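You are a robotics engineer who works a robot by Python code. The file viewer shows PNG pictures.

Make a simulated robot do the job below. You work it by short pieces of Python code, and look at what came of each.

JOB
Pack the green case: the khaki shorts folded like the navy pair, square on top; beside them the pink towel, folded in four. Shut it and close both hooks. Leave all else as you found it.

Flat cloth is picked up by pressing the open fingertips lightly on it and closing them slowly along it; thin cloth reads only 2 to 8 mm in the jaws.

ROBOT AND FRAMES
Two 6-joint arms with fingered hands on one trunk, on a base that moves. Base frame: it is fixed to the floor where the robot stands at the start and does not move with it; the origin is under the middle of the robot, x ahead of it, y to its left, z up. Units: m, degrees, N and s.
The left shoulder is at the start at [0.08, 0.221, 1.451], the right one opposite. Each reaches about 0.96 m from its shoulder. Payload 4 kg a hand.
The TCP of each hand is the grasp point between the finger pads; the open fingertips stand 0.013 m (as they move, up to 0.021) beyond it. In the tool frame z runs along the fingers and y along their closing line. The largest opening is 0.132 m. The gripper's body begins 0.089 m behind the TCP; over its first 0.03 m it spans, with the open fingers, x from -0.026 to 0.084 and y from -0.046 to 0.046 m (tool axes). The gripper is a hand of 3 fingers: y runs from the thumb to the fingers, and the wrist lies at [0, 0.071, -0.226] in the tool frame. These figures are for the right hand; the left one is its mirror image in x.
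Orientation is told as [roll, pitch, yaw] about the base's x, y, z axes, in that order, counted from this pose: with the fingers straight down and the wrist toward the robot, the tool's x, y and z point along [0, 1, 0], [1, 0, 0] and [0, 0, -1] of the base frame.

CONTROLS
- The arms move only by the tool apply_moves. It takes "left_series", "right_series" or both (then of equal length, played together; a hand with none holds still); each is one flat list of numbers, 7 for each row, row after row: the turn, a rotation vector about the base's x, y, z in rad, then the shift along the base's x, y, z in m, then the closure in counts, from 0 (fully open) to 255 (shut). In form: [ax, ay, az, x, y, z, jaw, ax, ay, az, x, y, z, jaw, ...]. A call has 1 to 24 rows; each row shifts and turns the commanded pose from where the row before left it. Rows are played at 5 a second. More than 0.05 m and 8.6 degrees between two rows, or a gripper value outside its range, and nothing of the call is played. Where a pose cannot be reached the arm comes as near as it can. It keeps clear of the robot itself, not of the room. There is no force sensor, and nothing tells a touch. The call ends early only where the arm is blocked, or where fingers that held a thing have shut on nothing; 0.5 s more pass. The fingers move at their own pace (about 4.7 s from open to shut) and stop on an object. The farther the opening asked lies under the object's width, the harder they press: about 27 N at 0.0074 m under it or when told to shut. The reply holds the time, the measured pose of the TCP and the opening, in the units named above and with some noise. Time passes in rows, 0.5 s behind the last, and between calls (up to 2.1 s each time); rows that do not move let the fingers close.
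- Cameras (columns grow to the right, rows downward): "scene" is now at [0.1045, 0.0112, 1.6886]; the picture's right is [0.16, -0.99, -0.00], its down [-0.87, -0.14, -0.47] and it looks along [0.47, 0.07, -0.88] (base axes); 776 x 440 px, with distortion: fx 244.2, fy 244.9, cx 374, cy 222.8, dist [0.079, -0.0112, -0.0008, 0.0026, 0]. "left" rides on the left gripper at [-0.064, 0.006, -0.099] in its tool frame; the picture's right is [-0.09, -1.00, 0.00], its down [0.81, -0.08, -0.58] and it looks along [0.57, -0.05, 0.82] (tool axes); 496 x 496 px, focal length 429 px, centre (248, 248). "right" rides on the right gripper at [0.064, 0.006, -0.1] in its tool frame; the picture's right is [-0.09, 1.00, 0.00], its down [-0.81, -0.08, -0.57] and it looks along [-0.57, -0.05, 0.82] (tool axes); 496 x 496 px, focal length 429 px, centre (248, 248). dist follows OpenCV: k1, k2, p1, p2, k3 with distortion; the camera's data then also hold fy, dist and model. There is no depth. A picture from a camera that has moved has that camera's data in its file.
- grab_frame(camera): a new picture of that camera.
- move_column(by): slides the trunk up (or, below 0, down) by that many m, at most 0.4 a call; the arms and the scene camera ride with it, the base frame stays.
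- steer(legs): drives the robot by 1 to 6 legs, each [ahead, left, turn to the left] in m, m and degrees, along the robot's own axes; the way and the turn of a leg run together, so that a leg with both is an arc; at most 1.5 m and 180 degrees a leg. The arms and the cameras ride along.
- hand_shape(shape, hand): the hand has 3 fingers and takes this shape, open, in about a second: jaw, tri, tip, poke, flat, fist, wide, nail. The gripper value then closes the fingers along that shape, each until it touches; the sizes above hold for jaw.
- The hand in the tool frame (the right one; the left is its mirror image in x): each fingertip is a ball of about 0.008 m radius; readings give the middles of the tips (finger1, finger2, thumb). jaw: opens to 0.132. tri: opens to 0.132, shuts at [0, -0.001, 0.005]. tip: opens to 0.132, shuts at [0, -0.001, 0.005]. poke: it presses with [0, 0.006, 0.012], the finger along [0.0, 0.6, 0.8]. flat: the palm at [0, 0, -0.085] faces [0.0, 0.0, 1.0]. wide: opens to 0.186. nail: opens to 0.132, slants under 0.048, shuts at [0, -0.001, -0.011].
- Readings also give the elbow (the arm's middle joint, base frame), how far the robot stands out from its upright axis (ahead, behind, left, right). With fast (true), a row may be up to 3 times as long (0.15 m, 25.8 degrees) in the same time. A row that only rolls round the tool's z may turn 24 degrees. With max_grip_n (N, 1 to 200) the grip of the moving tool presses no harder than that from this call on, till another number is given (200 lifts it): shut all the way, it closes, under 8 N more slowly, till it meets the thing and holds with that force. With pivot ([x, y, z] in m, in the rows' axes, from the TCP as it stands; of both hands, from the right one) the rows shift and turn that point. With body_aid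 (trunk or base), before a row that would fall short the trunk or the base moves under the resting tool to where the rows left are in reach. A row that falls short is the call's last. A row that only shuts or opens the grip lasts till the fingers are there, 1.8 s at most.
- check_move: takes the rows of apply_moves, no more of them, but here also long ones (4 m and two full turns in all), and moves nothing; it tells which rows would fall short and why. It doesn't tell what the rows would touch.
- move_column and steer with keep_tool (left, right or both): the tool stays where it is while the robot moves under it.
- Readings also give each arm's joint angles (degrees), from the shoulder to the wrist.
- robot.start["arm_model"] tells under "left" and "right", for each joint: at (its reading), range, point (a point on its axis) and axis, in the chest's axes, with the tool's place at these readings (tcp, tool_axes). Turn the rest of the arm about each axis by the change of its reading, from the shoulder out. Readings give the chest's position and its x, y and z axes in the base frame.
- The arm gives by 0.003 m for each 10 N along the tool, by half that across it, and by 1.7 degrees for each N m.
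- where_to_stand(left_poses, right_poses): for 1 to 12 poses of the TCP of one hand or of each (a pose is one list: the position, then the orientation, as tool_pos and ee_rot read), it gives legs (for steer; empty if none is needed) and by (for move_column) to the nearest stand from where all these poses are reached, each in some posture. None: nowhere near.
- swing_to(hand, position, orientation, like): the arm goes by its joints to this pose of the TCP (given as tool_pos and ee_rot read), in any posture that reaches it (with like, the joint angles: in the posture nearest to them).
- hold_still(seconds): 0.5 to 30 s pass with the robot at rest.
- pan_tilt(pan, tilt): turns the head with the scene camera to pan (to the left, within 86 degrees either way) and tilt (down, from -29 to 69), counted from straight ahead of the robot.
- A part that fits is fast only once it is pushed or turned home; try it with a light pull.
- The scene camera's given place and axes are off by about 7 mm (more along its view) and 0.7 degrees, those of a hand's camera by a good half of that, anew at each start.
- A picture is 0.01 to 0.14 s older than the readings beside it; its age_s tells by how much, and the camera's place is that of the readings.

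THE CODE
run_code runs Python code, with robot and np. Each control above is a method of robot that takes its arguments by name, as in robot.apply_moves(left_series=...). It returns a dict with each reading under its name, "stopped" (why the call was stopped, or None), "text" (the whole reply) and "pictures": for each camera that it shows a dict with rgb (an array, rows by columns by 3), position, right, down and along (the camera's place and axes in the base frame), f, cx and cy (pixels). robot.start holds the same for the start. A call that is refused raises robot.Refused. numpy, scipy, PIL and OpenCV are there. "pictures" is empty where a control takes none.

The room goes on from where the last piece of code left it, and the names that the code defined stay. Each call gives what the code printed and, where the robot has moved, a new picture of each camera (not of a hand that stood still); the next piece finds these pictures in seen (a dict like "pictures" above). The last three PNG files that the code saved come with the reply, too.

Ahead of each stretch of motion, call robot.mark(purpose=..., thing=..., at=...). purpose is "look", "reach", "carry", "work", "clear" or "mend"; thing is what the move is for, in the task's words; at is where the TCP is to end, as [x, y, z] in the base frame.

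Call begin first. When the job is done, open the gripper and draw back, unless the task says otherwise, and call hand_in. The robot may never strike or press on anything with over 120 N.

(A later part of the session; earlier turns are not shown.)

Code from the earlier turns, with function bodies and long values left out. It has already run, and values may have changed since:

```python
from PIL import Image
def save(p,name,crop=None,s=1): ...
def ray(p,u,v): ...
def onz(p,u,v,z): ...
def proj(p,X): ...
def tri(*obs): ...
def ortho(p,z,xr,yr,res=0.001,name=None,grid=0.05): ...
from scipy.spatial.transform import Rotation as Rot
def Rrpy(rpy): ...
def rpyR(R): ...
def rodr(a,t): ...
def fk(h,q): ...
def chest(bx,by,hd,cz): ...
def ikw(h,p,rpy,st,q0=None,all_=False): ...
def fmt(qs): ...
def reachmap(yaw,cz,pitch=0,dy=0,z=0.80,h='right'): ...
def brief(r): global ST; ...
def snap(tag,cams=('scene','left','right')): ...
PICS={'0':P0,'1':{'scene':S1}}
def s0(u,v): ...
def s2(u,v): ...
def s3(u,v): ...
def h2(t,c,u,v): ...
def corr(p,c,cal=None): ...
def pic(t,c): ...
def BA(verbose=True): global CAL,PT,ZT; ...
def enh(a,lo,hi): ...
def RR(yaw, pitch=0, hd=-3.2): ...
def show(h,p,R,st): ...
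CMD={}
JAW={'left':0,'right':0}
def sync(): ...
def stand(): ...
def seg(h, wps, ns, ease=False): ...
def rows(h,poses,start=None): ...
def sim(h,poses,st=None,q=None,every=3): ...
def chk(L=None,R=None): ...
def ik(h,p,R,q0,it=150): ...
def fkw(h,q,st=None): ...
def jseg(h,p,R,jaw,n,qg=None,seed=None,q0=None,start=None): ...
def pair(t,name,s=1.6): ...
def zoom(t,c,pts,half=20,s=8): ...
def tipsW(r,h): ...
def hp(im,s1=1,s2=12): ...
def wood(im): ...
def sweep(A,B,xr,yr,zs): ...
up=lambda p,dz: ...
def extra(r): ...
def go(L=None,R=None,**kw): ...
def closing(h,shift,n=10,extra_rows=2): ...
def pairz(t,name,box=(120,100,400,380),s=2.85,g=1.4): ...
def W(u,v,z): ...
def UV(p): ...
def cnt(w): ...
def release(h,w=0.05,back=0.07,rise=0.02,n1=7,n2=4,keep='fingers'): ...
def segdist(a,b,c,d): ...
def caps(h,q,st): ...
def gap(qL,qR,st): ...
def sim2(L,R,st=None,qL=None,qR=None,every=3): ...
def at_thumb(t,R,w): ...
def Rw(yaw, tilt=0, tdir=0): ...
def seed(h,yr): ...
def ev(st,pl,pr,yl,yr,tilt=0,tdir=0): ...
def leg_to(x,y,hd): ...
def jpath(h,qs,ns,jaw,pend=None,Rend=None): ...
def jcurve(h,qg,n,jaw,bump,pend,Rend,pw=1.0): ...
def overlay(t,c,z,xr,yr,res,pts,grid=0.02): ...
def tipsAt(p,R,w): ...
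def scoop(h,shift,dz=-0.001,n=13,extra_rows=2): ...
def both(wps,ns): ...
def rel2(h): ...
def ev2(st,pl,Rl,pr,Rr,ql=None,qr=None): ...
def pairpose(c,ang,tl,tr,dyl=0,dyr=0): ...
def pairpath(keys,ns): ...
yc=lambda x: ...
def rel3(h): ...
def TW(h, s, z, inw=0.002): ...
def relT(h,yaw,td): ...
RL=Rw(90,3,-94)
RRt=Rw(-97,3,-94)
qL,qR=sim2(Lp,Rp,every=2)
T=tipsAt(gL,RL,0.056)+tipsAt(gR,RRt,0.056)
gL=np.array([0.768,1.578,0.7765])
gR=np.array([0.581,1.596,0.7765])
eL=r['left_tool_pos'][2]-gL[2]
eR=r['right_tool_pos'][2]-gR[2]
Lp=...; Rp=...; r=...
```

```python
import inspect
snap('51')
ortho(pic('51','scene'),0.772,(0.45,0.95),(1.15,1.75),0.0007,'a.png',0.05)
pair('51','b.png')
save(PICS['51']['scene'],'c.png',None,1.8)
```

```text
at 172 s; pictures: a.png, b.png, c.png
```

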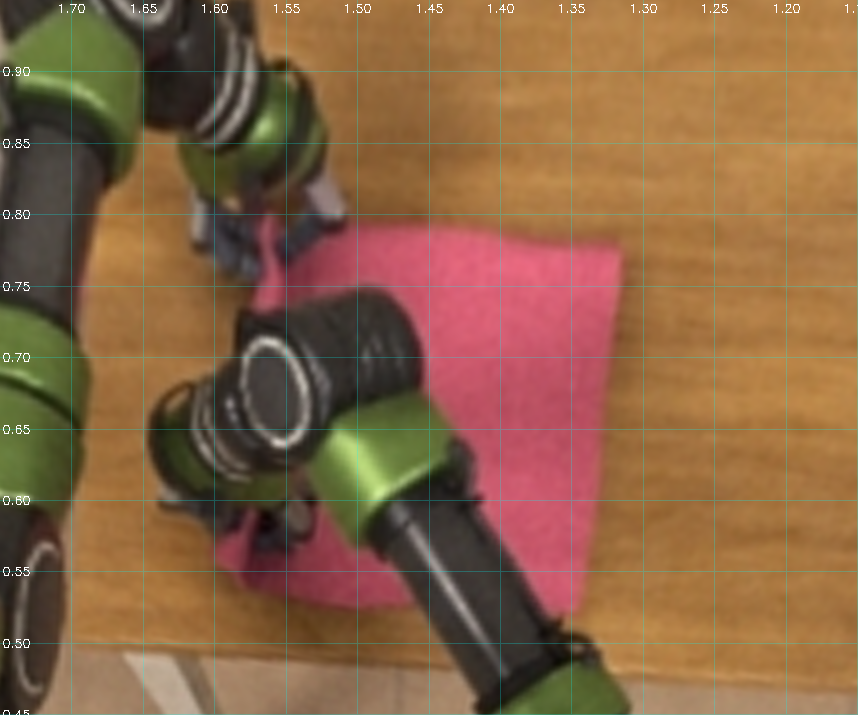

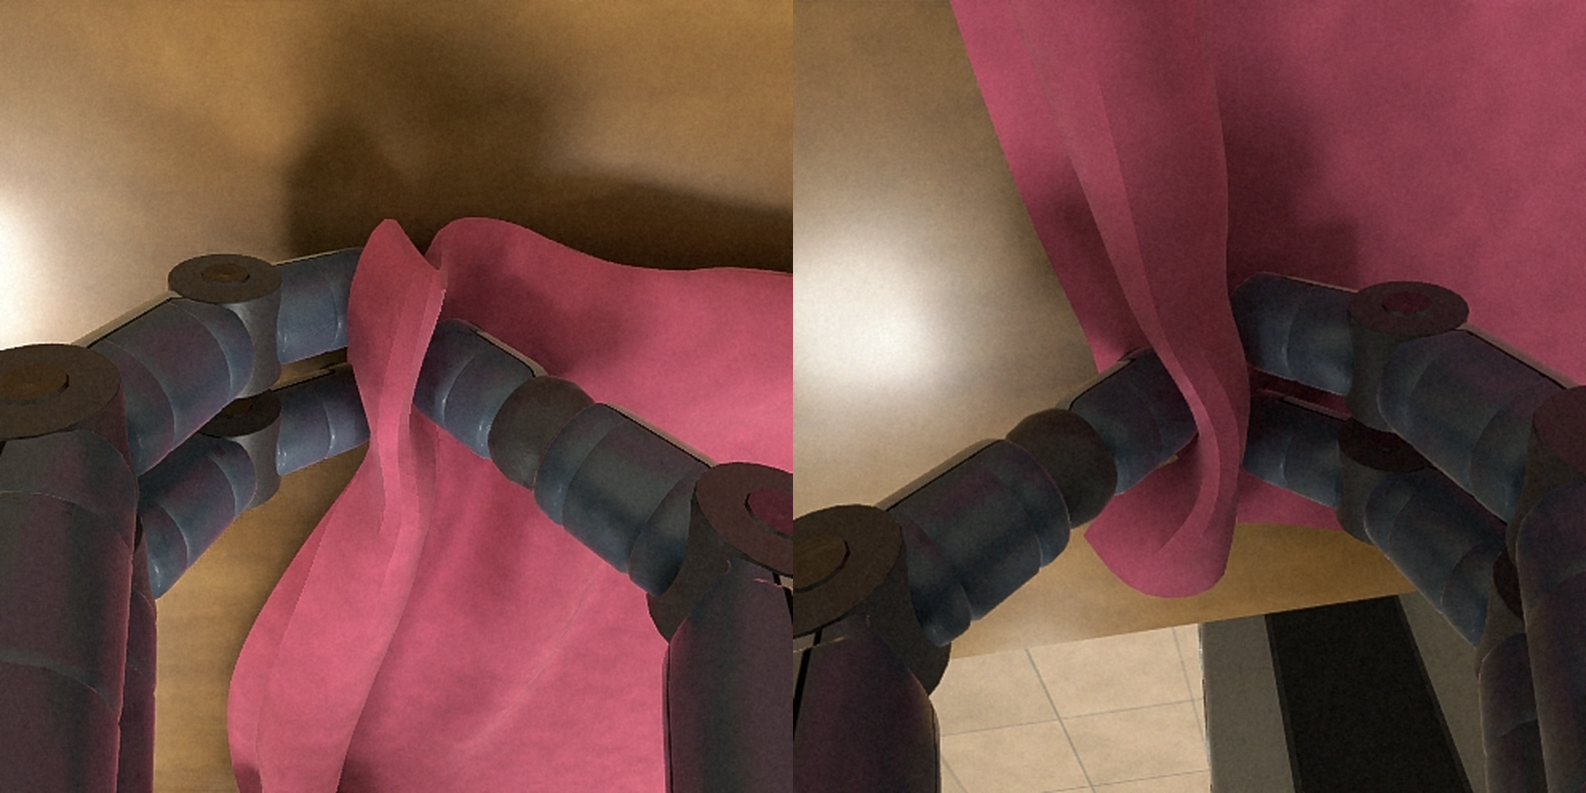

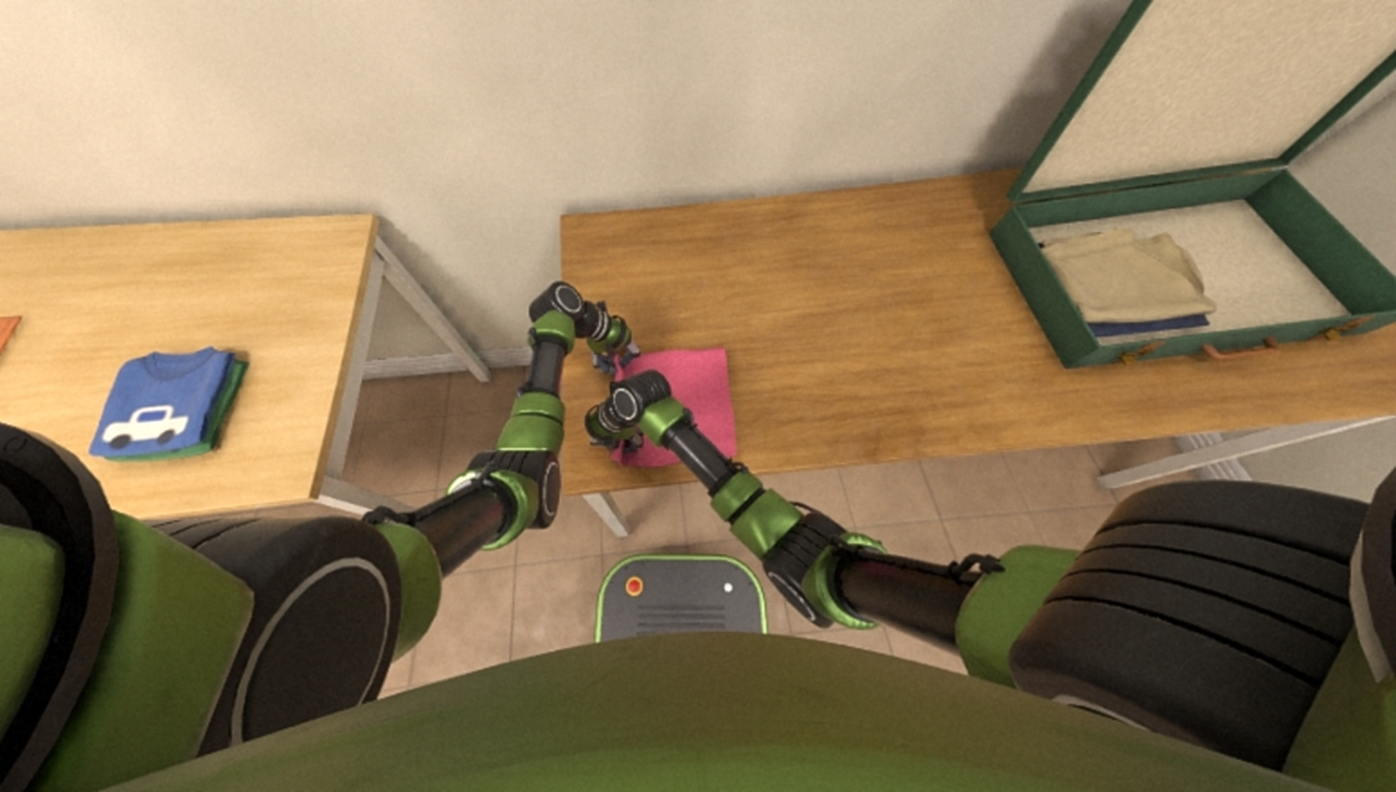

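```python
pL0,RL0=CMD['left'];pR0,RR0=CMD['right']
pL1=np.array([0.7545,1.353,0.795]);pR1=np.array([0.566,1.372,0.795])
RL1=Rw(90,15,87);RR1=Rw(-100,15,87)
from scipy.spatial.transform import Slerp
def arc(p0,R0,p1,R1,n,h,jaw=255):
    out=[];sl=Slerp([0,1],Rot.from_matrix([R0,R1]))
    for i in range(1,n+1):
        a=np.pi*i/n;s=(1-np.cos(a))/2
        s=0.75*s+0.25*i/n
        p=p0+(p1-p0)*s+np.array([0,0,h*np.sin(a)])
        out.append((p,sl(i/n).as_matrix(),jaw))
    return out
AL=arc(pL0,RL0,pL1,RL1,18,0.092);AR=arc(pR0,RR0,pR1,RR1,18,0.092)
for a,b in zip(AL,AR): print(a[0].round(3),b[0].round(3))
sim2(AL,AR)
robot.mark(purpose='work',thing='pink towel',at=[0.7545,1.353,0.795])
r=go(AL[:5],AR[:5]);snap('52');pair('52','b.png')
```

```text
[0.768 1.552 0.792] [0.578 1.57  0.793]
[0.767 1.546 0.808] [0.578 1.564 0.809]
[0.767 1.537 0.823] [0.577 1.556 0.824]
[0.766 1.527 0.837] [0.577 1.545 0.838]
[0.765 1.515 0.85 ] [0.576 1.533 0.851]
[0.764 1.501 0.86 ] [0.575 1.519 0.861]
[0.763 1.486 0.869] [0.574 1.505 0.869]
[0.762 1.471 0.874] [0.573 1.489 0.875]
[0.761 1.455 0.877] [0.572 1.473 0.878]
[0.76  1.438 0.877] [0.571 1.457 0.878]
[0.759 1.423 0.875] [0.57  1.442 0.875]
[0.758 1.408 0.869] [0.569 1.427 0.87 ]
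[0.757 1.394 0.862] [0.569 1.413 0.862]
[0.756 1.382 0.851] [0.568 1.401 0.851]
[0.756 1.372 0.839] [0.567 1.391 0.839]
[0.755 1.363 0.825] [0.567 1.382 0.826]
[0.755 1.357 0.811] [0.566 1.376 0.811]
[0.754 1.353 0.795] [0.566 1.372 0.795]
0 L [ -1  18  70  42 -82  97]  R [-42   6  87  31 -70 124]  0.047 ('fore', 'flange')
3 L [ -5  18  78  38 -86 105]  R [-37   3  97  34 -77 124]  0.04 ('fore', 'flange')
6 L [-11  20  80  33 -87 113]  R [-31   0 105  38 -83 122]  0.046 ('fore', 'flange')
9 L [-17  24  77  29 -85 118]  R [-22  -3 109  43 -87 117]  0.061 ('fore', 'flange')
12 L [-22  28  68  25 -80 121]  R [-13  -5 108  49 -90 109]  0.063 ('flange', 'cam')
15 L [-26  33  54  22 -71 122]  R [ -6  -6 102  53 -90  99]  0.064 ('flange', 'cam')
17 L [-28  38  41  21 -64 120]  R [ -3  -6  96  55 -88  93]  0.064 ('flange', 'cam')
worst gap (np.float64(0.04), 'fore', 'flange', 3)
t 173.4 stopped None base [0.1661, 1.5182, -9.9] chest [0.1687, 1.5178, 1.4126]
  left [0.7654, 1.5156, 0.8497] [0.0, -1.9, 89.9] w 0.0129 q [-6.7, 18.9, 0.0, 78.8, 36.4, -86.1, 107.6]
  right [0.5766, 1.5337, 0.8509] [-0.4, 2.1, -97.8] w 0.015 q [-35.1, 2.5, 0.0, 99.7, 35.2, -78.6, 123.3]
  err left [ 0.1  0.9 -0.2] mm [-0.1  0.1 -0.1] tips [[-0.0125, 0.0091, 0.0045], [0.0115, 0.0112, 0.0027], [0.0005, -0.0078, 0.0]]
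  err right [0.8 0.7 0.2] mm [0.1 0.1 0. ] tips [[0.0118, 0.0121, 0.0033], [-0.0122, 0.0111, 0.0026], [-0.0001, -0.0073, 0.0004]]
at 173 s; pictures: scene, right, left, b.png
```

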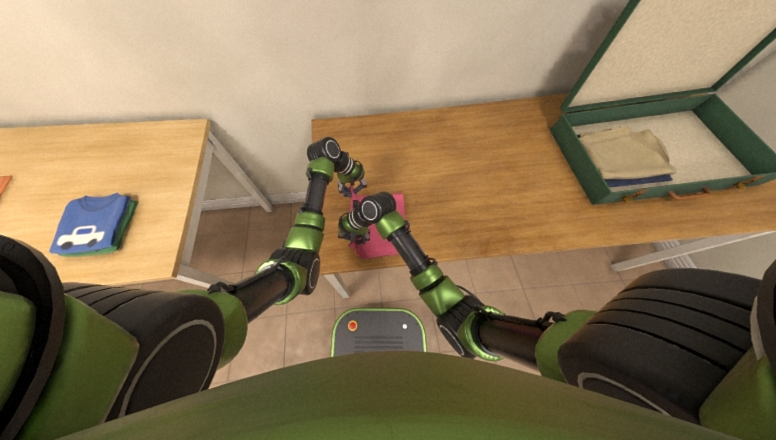

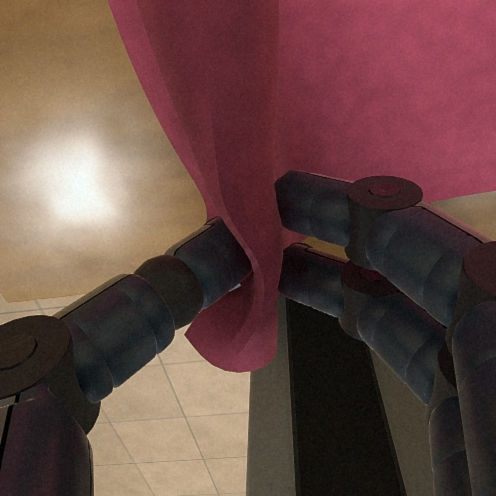

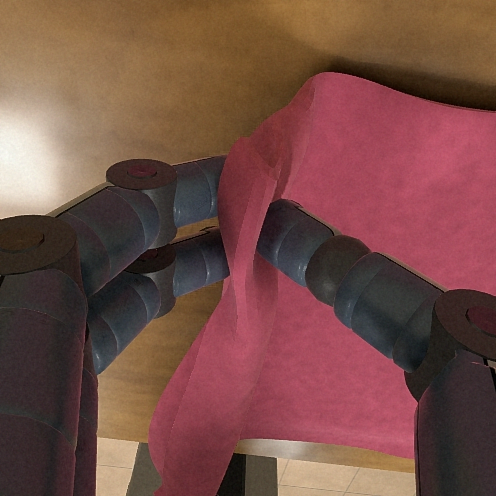

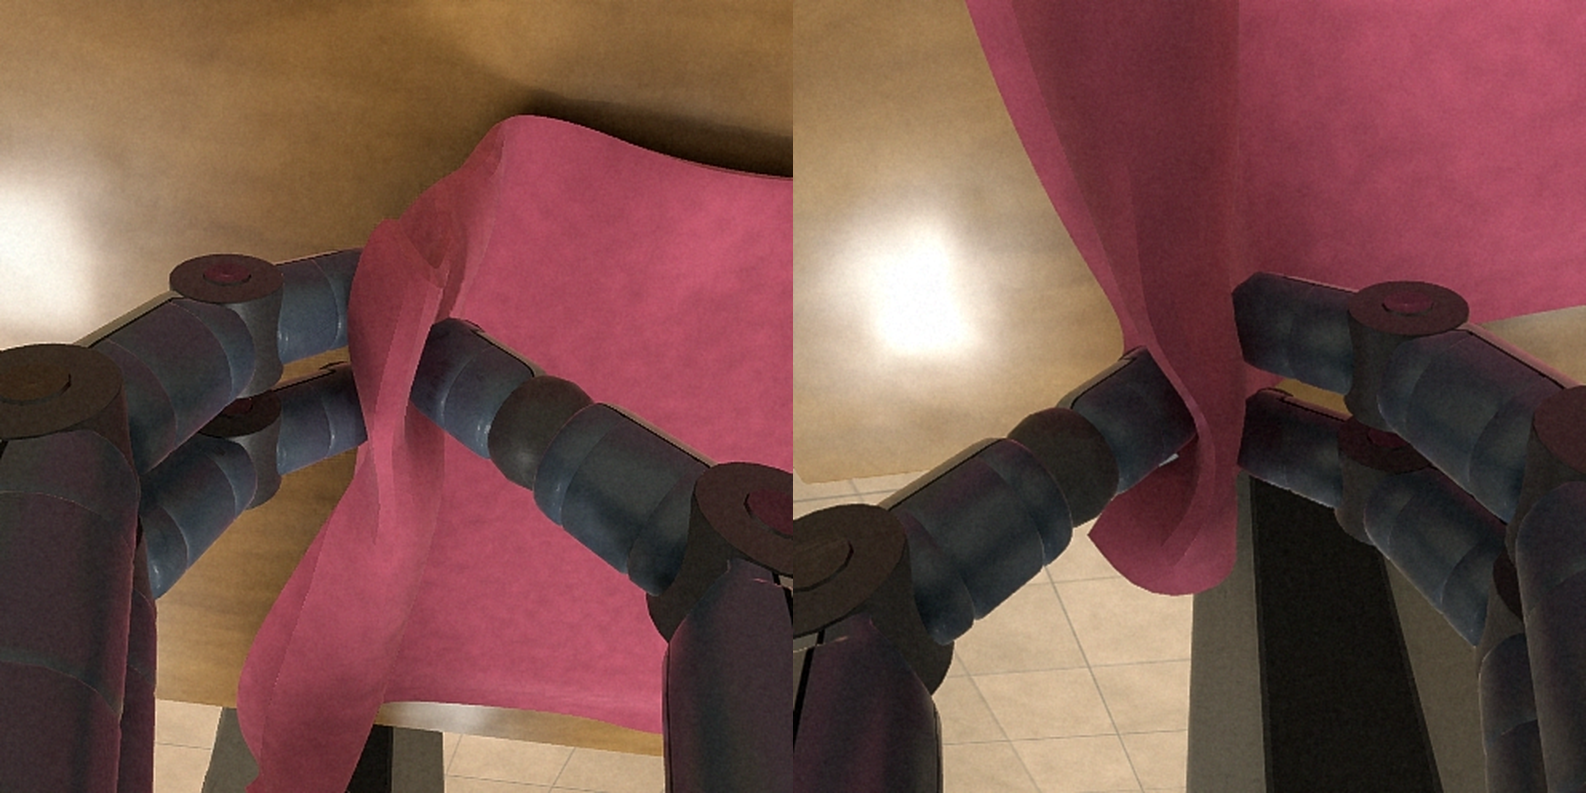

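```python
r=go(AL[5:17],AR[5:17]);snap('53');pair('53','b.png')
ortho(pic('53','scene'),0.772,(0.45,0.95),(1.15,1.65),0.0007,'a.png',0.05)
```

```text
t 177.4 stopped None base [0.1661, 1.5182, -9.9] chest [0.1686, 1.5165, 1.4126]
  left [0.7551, 1.3584, 0.8102] [-0.7, -14.2, 90.2] w 0.0119 q [-26.8, 35.7, 0.0, 46.8, 21.8, -67.2, 120.7]
  right [0.5674, 1.3765, 0.8112] [-1.4, 13.9, -99.9] w 0.0129 q [-4.7, -5.6, 0.0, 98.4, 53.7, -88.8, 95.9]
  err left [ 0.3  1.4 -0.4] mm [0.2 0.  0.1] tips [[-0.0125, 0.011, 0.0039], [0.0114, 0.0104, 0.0039], [0.0005, -0.0078, 0.0]]
  err right [1.2 0.5 0.6] mm [-0.1 -0.3  0.1] tips [[0.0129, 0.0109, 0.0042], [-0.0121, 0.0101, 0.0027], [0.0001, -0.0093, 0.0008]]
at 177 s; pictures: scene, right, left, b.png, a.png
```

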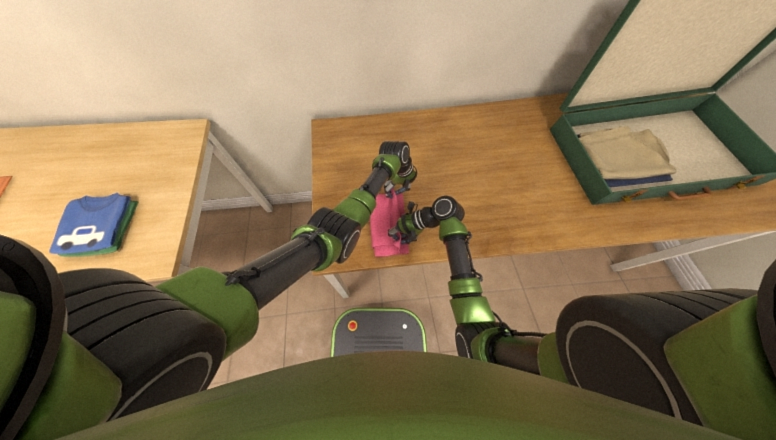

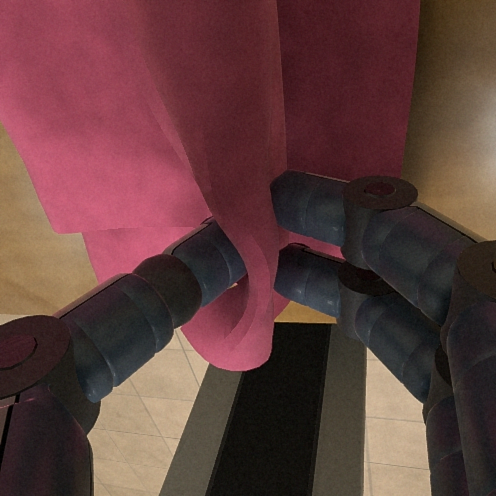

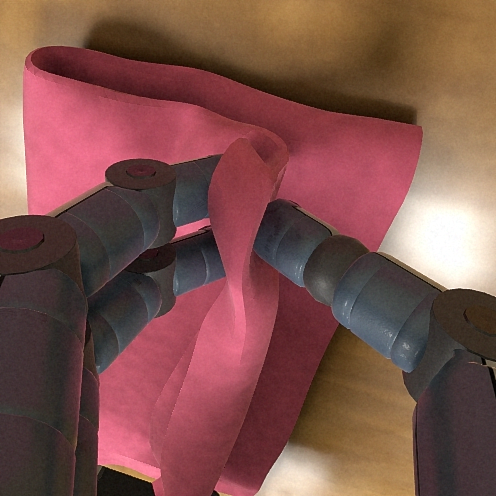

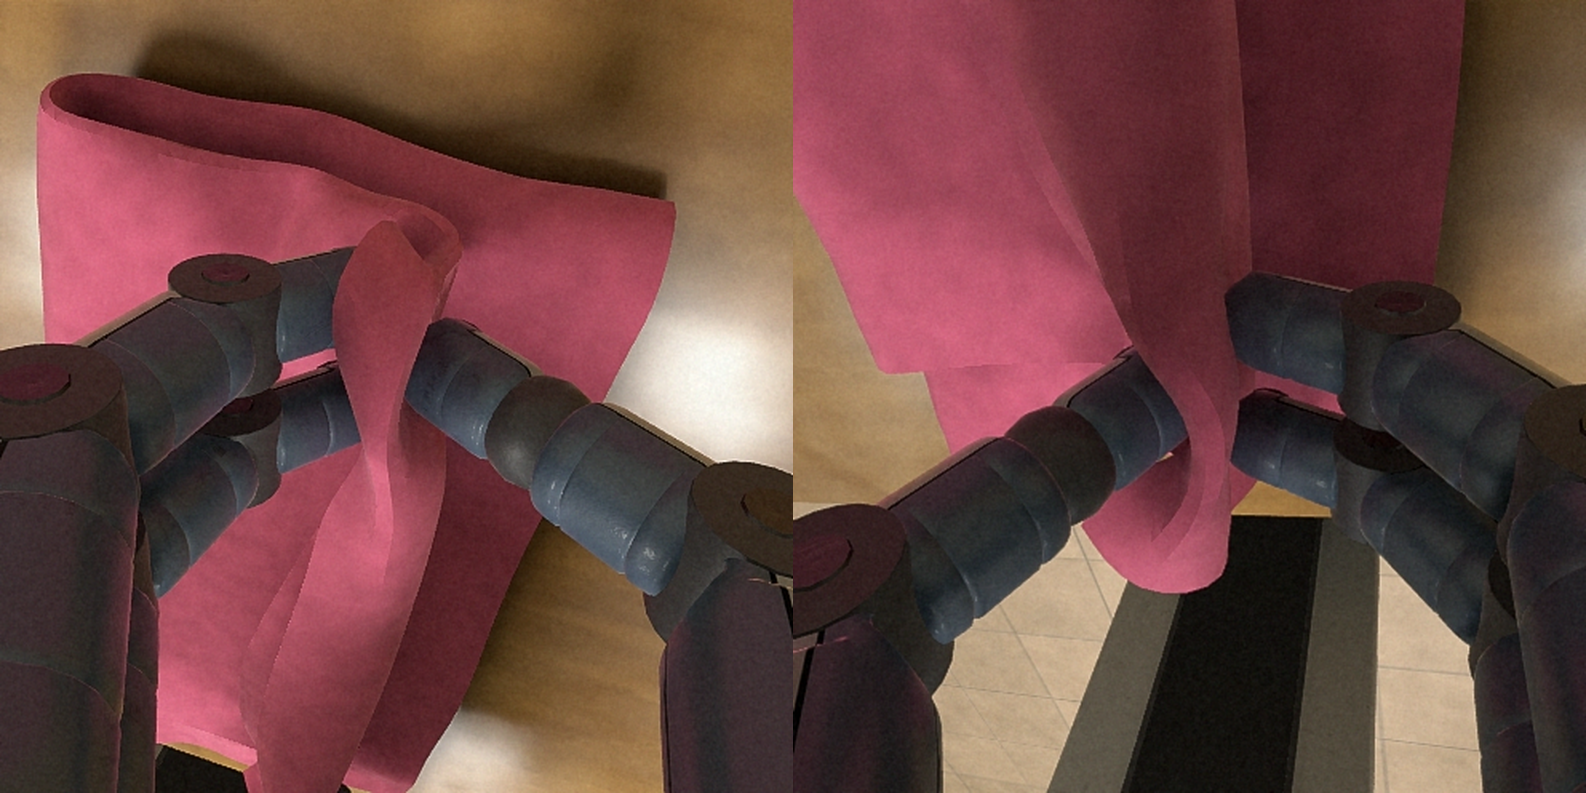

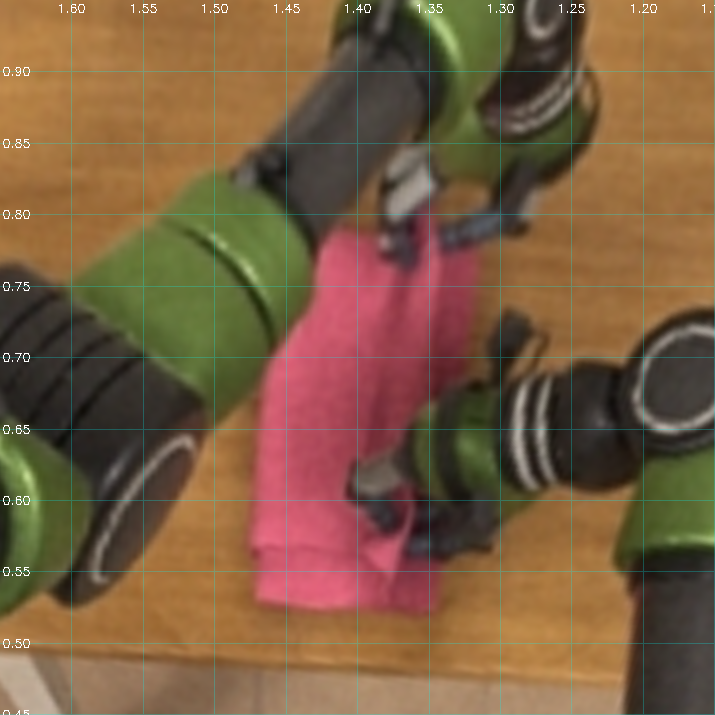

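```python
d=np.array([-0.066,-0.998,0])
j=cnt(0.062)
L=seg('left',[(pL1,RL1,255),(pL1+d*0.030+[0,0,0.001],Rw(90,9,87),(j,)),(pL1+d*0.056+[0,0,0.002],Rw(90,4,87),(j,))],[2,7,4])
R=seg('right',[(pR1,RR1,255),(pR1+d*0.030+[0,0,0.001],Rw(-98,9,87),(j,)),(pR1+d*0.056+[0,0,0.002],Rw(-96,4,87),(j,))],[2,7,4])
print(j)
sim2(L,R,every=2)
```

```text
135
0 L [-27  36  45  22 -66 121]  R [ -4  -6  97  54 -89  95]  0.064 ('flange', 'cam')
2 L [-28  38  41  22 -63 120]  R [ -3  -6  96  54 -89  93]  0.064 ('flange', 'cam')
4 L [-28  38  40  24 -62 119]  R [ -3  -6  96  52 -90  93]  0.063 ('flange', 'cam')
6 L [-28  38  40  26 -61 118]  R [ -2  -5  97  51 -91  93]  0.063 ('flange', 'cam')
8 L [-28  39  39  28 -60 118]  R [ -2  -5  98  49 -92  92]  0.063 ('flange', 'cam')
10 L [-28  39  37  30 -58 116]  R [ -1  -5  98  47 -94  91]  0.063 ('flange', 'cam')
12 L [-29  40  36  33 -56 114]  R [ -1  -5  99  44 -95  90]  0.062 ('flange', 'cam')
worst gap (np.float64(0.062), 'flange', 'cam', 12)
at 177 s; pictures: none, as the robot has not moved
```

```python
robot.mark(purpose='work',thing='pink towel',at=[0.751,1.297,0.797])
r=go(L,R);snap('54');pair('54','b.png')
ortho(pic('54','scene'),0.778,(0.45,0.95),(1.15,1.65),0.0007,'a.png',0.05)
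```

```text
t 180.6 stopped None base [0.1661, 1.5182, -9.9] chest [0.1687, 1.5163, 1.4126]
  left [0.7507, 1.298, 0.7955] [-0.3, -4.1, 90.2] w 0.0626 q [-28.5, 40.5, 0.0, 34.5, 33.6, -55.4, 113.8]
  right [0.5626, 1.3161, 0.7972] [-0.4, 4.3, -96.3] w 0.0626 q [-0.6, -4.7, 0.0, 98.1, 44.3, -94.7, 90.4]
  err left [-0.1  0.9 -1.5] mm [ 0.1 -0.1  0.2] tips [[-0.0131, 0.038, 0.005], [0.0122, 0.0393, 0.005], [0.0002, -0.0415, 0.0043]]
  err right [ 0.3 -0.   0.2] mm [ 0.3  0.2 -0.3] tips [[0.0126, 0.0384, 0.0067], [-0.0122, 0.039, 0.005], [0.0003, -0.0413, 0.0042]]
at 181 s; pictures: scene, right, left, b.png, a.png
```

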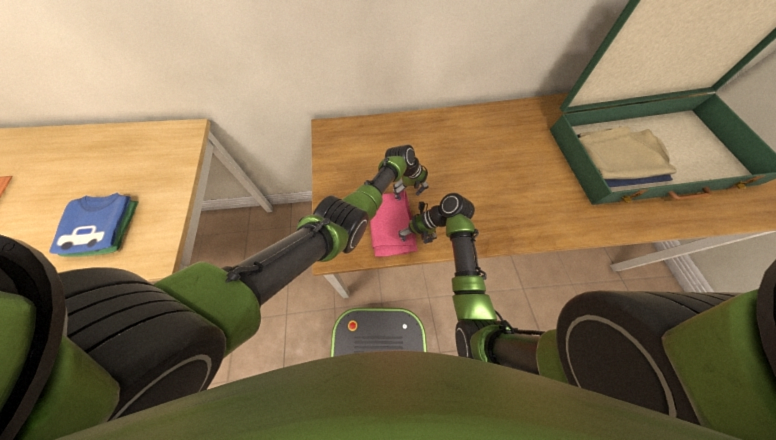

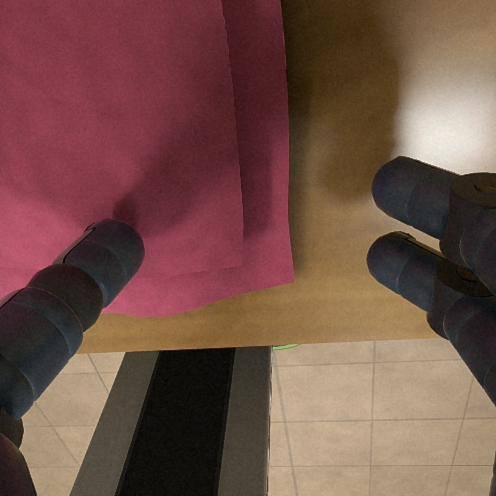

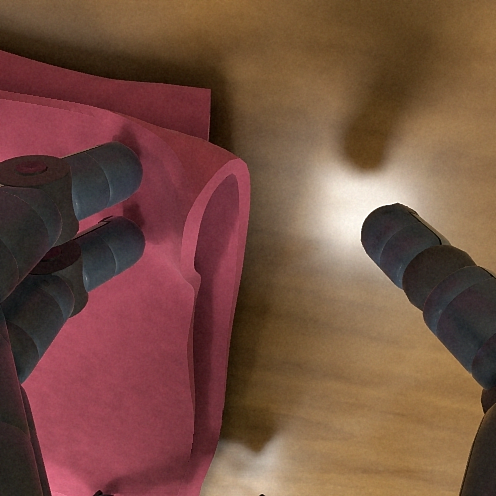

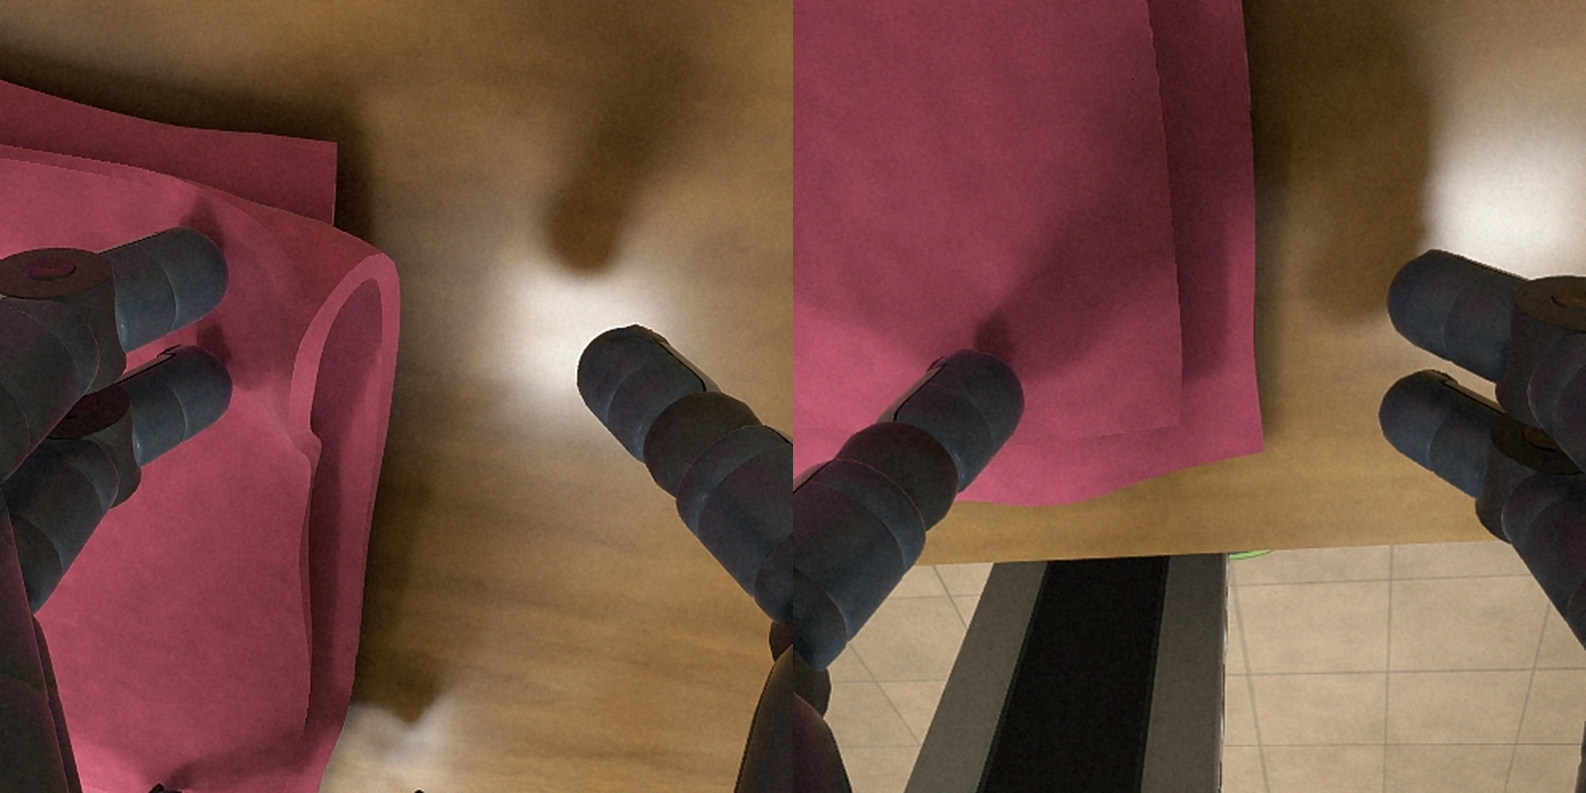

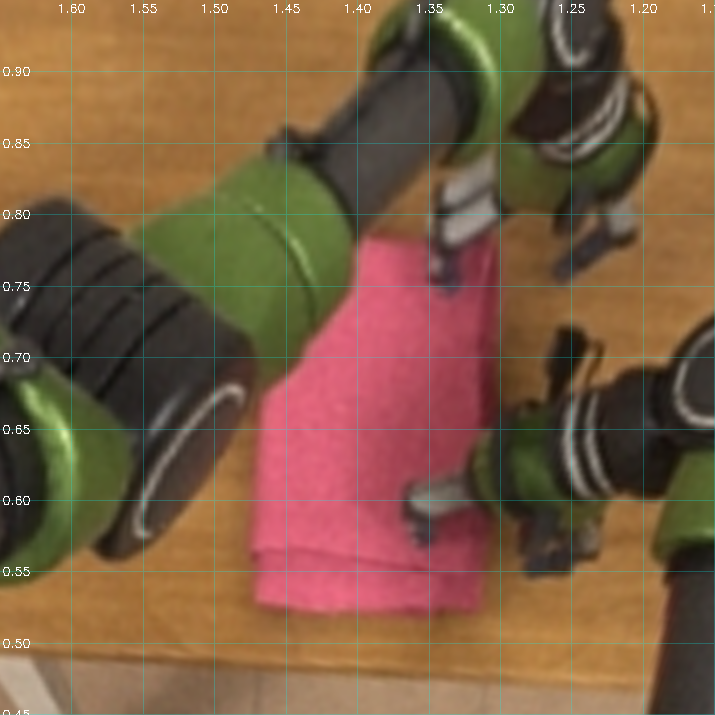

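```python
a=ortho(pic('54','right'),0.778,(0.48,0.72),(1.24,1.44),0.0003,None,0.02)
b=ortho(pic('54','left'),0.778,(0.60,0.84),(1.24,1.44),0.0003,None,0.02)
Image.fromarray(np.hstack([a,b])).save('a.png')
a=ortho(pic('53','right'),0.772,(0.48,0.72),(1.28,1.50),0.0003,None,0.02)
b=ortho(pic('53','left'),0.772,(0.60,0.84),(1.28,1.50),0.0003,None,0.02)
Image.fromarray(np.hstack([a,b])).save('b.png')
print(sorted(PICS.keys(),key=lambda s:(len(s),s)))
```

```text
['0', '1', '2', '3', '4', '5', '6', '7', '8', '9', '10', '11', '12', '13', '14', '15', '16', '17', '18', '19', '20', '21', '22', '23', '24', '25', '26', '27', '28', '29', '30', '31', '32', '33', '34', '35', '36', '37', '38', '39', '40', '41', '42', '43', '44', '45', '46', '47', '48', '49', '50', '51', '52', '53', '54']
at 181 s; pictures: a.png, b.png
```

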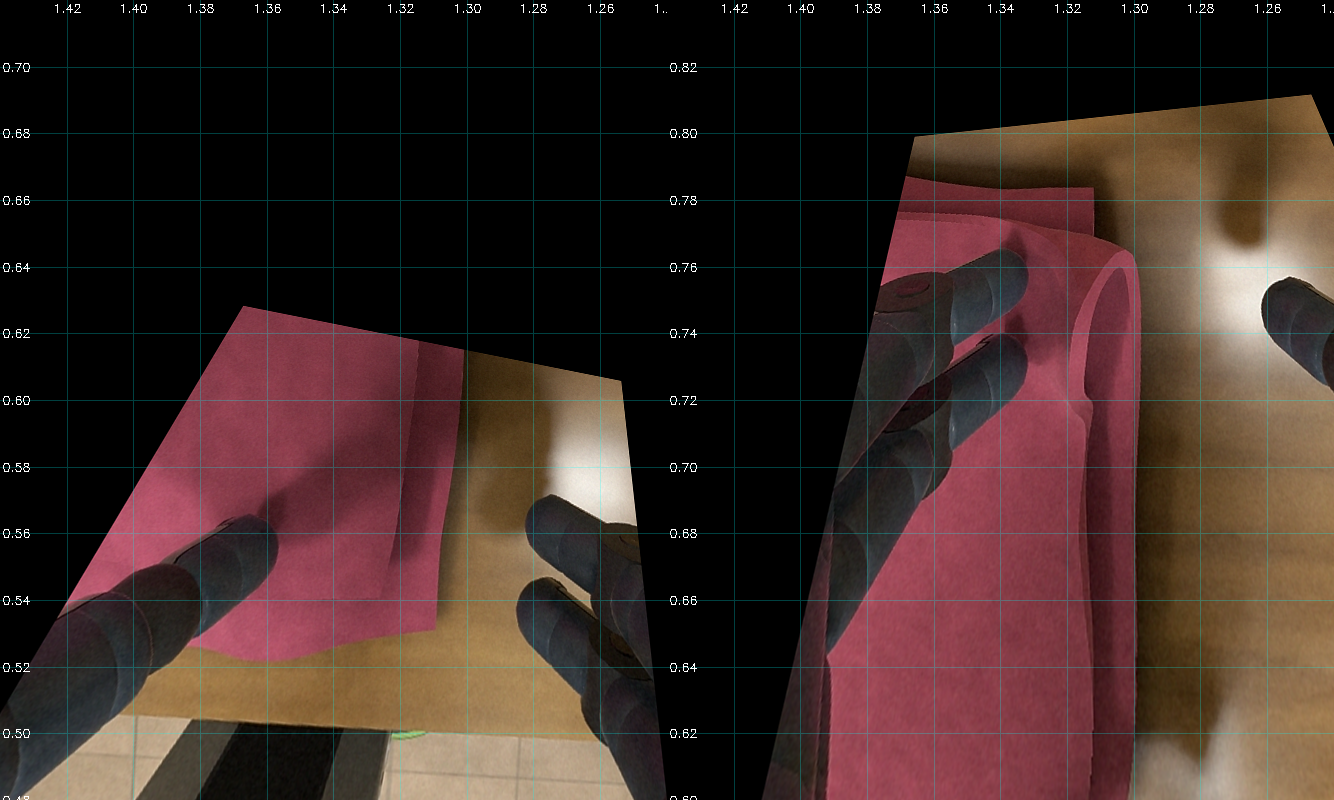

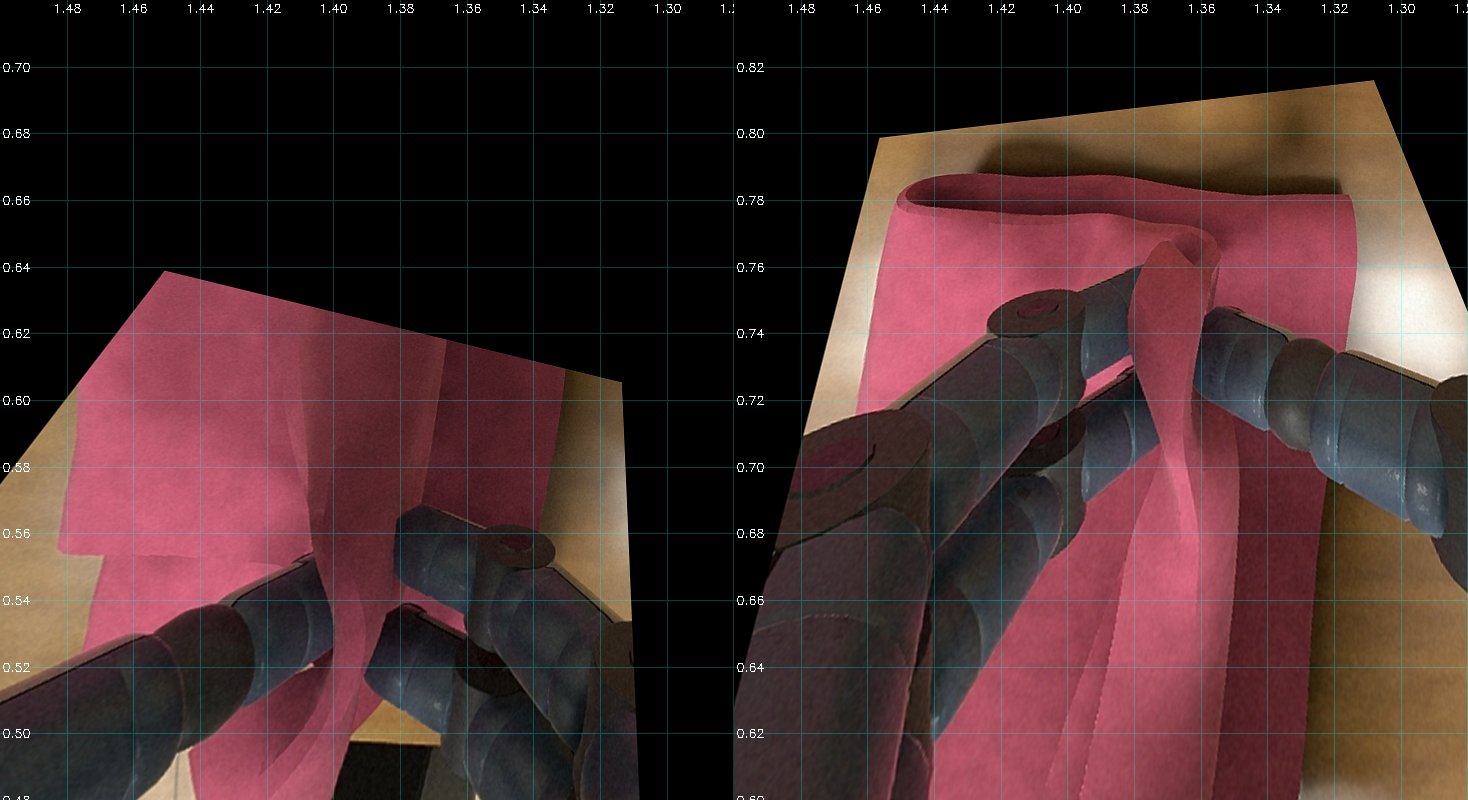

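```python
def scoop_pose(edge,ndeg,yaw,w,d,drag=0.0,zin=0.784,zout=0.7695,tmax=16):
    n=np.array([np.cos(np.radians(ndeg)),np.sin(np.radians(ndeg)),0]);Z=np.array([0,0,1.])
    s=w+0.017;t=min(np.arcsin((zin-zout)/s),np.radians(tmax))
    cin=np.array([edge[0],edge[1],zin])-(d-drag)*n
    mid=cin+s/2*(n*np.cos(t)-Z*np.sin(t))
    R=Rw(yaw,np.degrees(t),ndeg-180)
    return mid-0.0047*R[:,2],R
eL=(0.764,1.455);eR=(0.596,1.474)
gL=scoop_pose(eL,84,84,0.0626,0.052);gR=scoop_pose(eR,84,-96,0.0626,0.052)
hL=scoop_pose(eL,84,84,0.022,0.052,0.004);hR=scoop_pose(eR,84,-96,0.022,0.052,0.010)
print(gL[0],gR[0],hL[0],hR[0])
L=seg('left',[(up(CMD['left'][0],0.03)+[0,0.01,0],None,None),(up(gL[0],0.045)+[0,-0.02,0],gL[1],None),(gL[0],gL[1],None),(hL[0],hL[1],None),(hL[0]+[-0.008,-0.07,0.17],Rw(84,5,-96),None)],[2,5,3,4,6])
R=seg('right',[(up(CMD['right'][0],0.03)+[0,0.01,0],None,None),(up(gR[0],0.045)+[0,-0.02,0],gR[1],None),(gR[0],gR[1],None),(hR[0],hR[1],None),(hR[0]+[-0.008,-0.07,0.17],Rw(-96,5,-96),None)],[2,5,3,4,6])
sim2(L,R,every=2)
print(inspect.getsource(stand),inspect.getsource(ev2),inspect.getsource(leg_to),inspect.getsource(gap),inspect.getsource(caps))
```

```text
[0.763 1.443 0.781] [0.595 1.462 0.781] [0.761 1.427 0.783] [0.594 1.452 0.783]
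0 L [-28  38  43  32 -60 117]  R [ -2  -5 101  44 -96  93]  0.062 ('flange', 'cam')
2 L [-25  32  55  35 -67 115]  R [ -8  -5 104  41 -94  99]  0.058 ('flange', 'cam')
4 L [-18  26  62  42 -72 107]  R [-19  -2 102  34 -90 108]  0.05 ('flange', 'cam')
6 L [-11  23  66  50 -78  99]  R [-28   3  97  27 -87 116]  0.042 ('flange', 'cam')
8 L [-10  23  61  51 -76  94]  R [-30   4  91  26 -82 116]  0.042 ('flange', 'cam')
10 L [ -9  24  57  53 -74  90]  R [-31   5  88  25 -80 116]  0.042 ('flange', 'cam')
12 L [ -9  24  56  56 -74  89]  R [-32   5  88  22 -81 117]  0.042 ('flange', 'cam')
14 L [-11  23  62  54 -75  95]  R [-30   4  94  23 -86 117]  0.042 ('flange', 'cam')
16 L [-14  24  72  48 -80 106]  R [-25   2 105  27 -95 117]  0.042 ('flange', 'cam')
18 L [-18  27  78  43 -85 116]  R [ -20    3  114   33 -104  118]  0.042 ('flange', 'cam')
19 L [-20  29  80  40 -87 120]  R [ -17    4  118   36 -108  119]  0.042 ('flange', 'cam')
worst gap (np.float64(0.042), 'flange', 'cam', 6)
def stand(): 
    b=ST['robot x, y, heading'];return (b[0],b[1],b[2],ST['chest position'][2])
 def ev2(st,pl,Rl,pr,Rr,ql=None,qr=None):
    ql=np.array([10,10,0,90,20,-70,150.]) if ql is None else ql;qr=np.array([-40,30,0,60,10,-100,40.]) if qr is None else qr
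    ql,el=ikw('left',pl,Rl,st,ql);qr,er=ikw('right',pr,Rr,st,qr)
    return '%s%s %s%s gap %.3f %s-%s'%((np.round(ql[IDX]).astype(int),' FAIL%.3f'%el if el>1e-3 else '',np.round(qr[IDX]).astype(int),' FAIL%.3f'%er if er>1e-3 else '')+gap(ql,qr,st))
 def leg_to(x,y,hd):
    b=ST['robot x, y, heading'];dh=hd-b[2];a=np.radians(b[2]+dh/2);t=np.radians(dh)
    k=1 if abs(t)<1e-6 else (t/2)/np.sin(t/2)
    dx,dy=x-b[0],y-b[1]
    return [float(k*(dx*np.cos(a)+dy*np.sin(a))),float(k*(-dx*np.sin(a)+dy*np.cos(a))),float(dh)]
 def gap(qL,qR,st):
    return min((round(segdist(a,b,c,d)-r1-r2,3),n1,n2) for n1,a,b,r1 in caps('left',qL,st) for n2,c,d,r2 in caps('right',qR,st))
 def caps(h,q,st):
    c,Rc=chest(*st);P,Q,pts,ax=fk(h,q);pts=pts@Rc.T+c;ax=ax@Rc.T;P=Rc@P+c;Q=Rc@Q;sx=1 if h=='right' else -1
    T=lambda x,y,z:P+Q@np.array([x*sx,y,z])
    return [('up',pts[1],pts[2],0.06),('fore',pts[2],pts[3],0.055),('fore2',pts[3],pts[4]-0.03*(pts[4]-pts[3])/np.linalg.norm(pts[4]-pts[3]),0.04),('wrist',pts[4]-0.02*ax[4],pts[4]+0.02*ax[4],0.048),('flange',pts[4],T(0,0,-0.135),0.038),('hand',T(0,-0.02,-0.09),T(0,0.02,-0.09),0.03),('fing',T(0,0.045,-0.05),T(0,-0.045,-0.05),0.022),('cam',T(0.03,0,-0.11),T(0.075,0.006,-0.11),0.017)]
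at 181 s; pictures: none, as the robot has not moved
```

```python
def bez(h,ctrl,R1,n,jaw=None,ease=True):
    p0,R0=CMD[h];P=[p0]+[np.array(c,float) for c in ctrl];sl=Slerp([0,1],Rot.from_matrix([R0,R1]));j0=JAW[h];out=[]
    for i in range(1,n+1):
        s=i/n
        if ease: s=0.5*s+0.5*(1-np.cos(np.pi*s))/2
        Q=P
        while len(Q)>1: Q=[a+(b-a)*s for a,b in zip(Q[:-1],Q[1:])]
        out.append((Q[0],sl(s).as_matrix(),j0 if jaw is None else (jaw[0] if isinstance(jaw,tuple) else j0+(jaw-j0)*i/n)))
    return out
L=bez('left',[up(CMD['left'][0],0.055),up(gL[0],0.07),up(gL[0],0.028)],gL[1],9)
R=bez('right',[up(CMD['right'][0],0.055),up(gR[0],0.07),up(gR[0],0.028)],gR[1],9)
for a in L: print(a[0].round(3))
robot.mark(purpose='reach',thing='pink towel',at=gL[0].round(3).tolist())
r=go(L,R);snap('55');pair('55','b.png')
def tips(p,R,w): return [p+R@np.array(v) for v in ([0.012,w/2+0.008,0.005],[-0.012,w/2+0.008,0.005],[0,-w/2-0.009,0.004])]
a=overlay('55','right',0.778,(0.50,0.70),(1.36,1.56),0.0003,tips(*gR,0.0626))
b=overlay('55','left',0.778,(0.64,0.84),(1.36,1.56),0.0003,tips(*gL,0.0626))
Image.fromarray(np.hstack([a,b])).save('a.png')
```

```text
[0.751 1.299 0.808]
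[0.752 1.308 0.82 ]
[0.753 1.327 0.831]
[0.756 1.355 0.838]
[0.758 1.386 0.839]
[0.76  1.413 0.835]
[0.762 1.432 0.827]
[0.763 1.441 0.818]
[0.763 1.443 0.809]
t 183.8 stopped None base [0.1661, 1.5182, -9.9] chest [0.1689, 1.5176, 1.4126]
  left [0.7629, 1.444, 0.8086] [0.2, 10.4, 84.0] w 0.0626 q [-9.0, 22.8, 0.0, 63.2, 50.3, -77.5, 95.2]
  right [0.5957, 1.4618, 0.8093] [0.0, -10.5, -96.1] w 0.0626 q [-30.9, 4.5, 0.0, 92.4, 26.2, -83.1, 117.1]
  err left [ 0.2  0.9 -0.8] mm [ 0.1  0.2 -0. ] tips [[-0.0131, 0.038, 0.005], [0.0122, 0.0393, 0.005], [0.0002, -0.0415, 0.0043]]
  err right [ 1.  -0.3 -0.1] mm [-0.   0.  -0.1] tips [[0.0126, 0.0384, 0.0067], [-0.0122, 0.039, 0.005], [0.0003, -0.0413, 0.0042]]
at 184 s; pictures: scene, right, left, b.png, a.png
```

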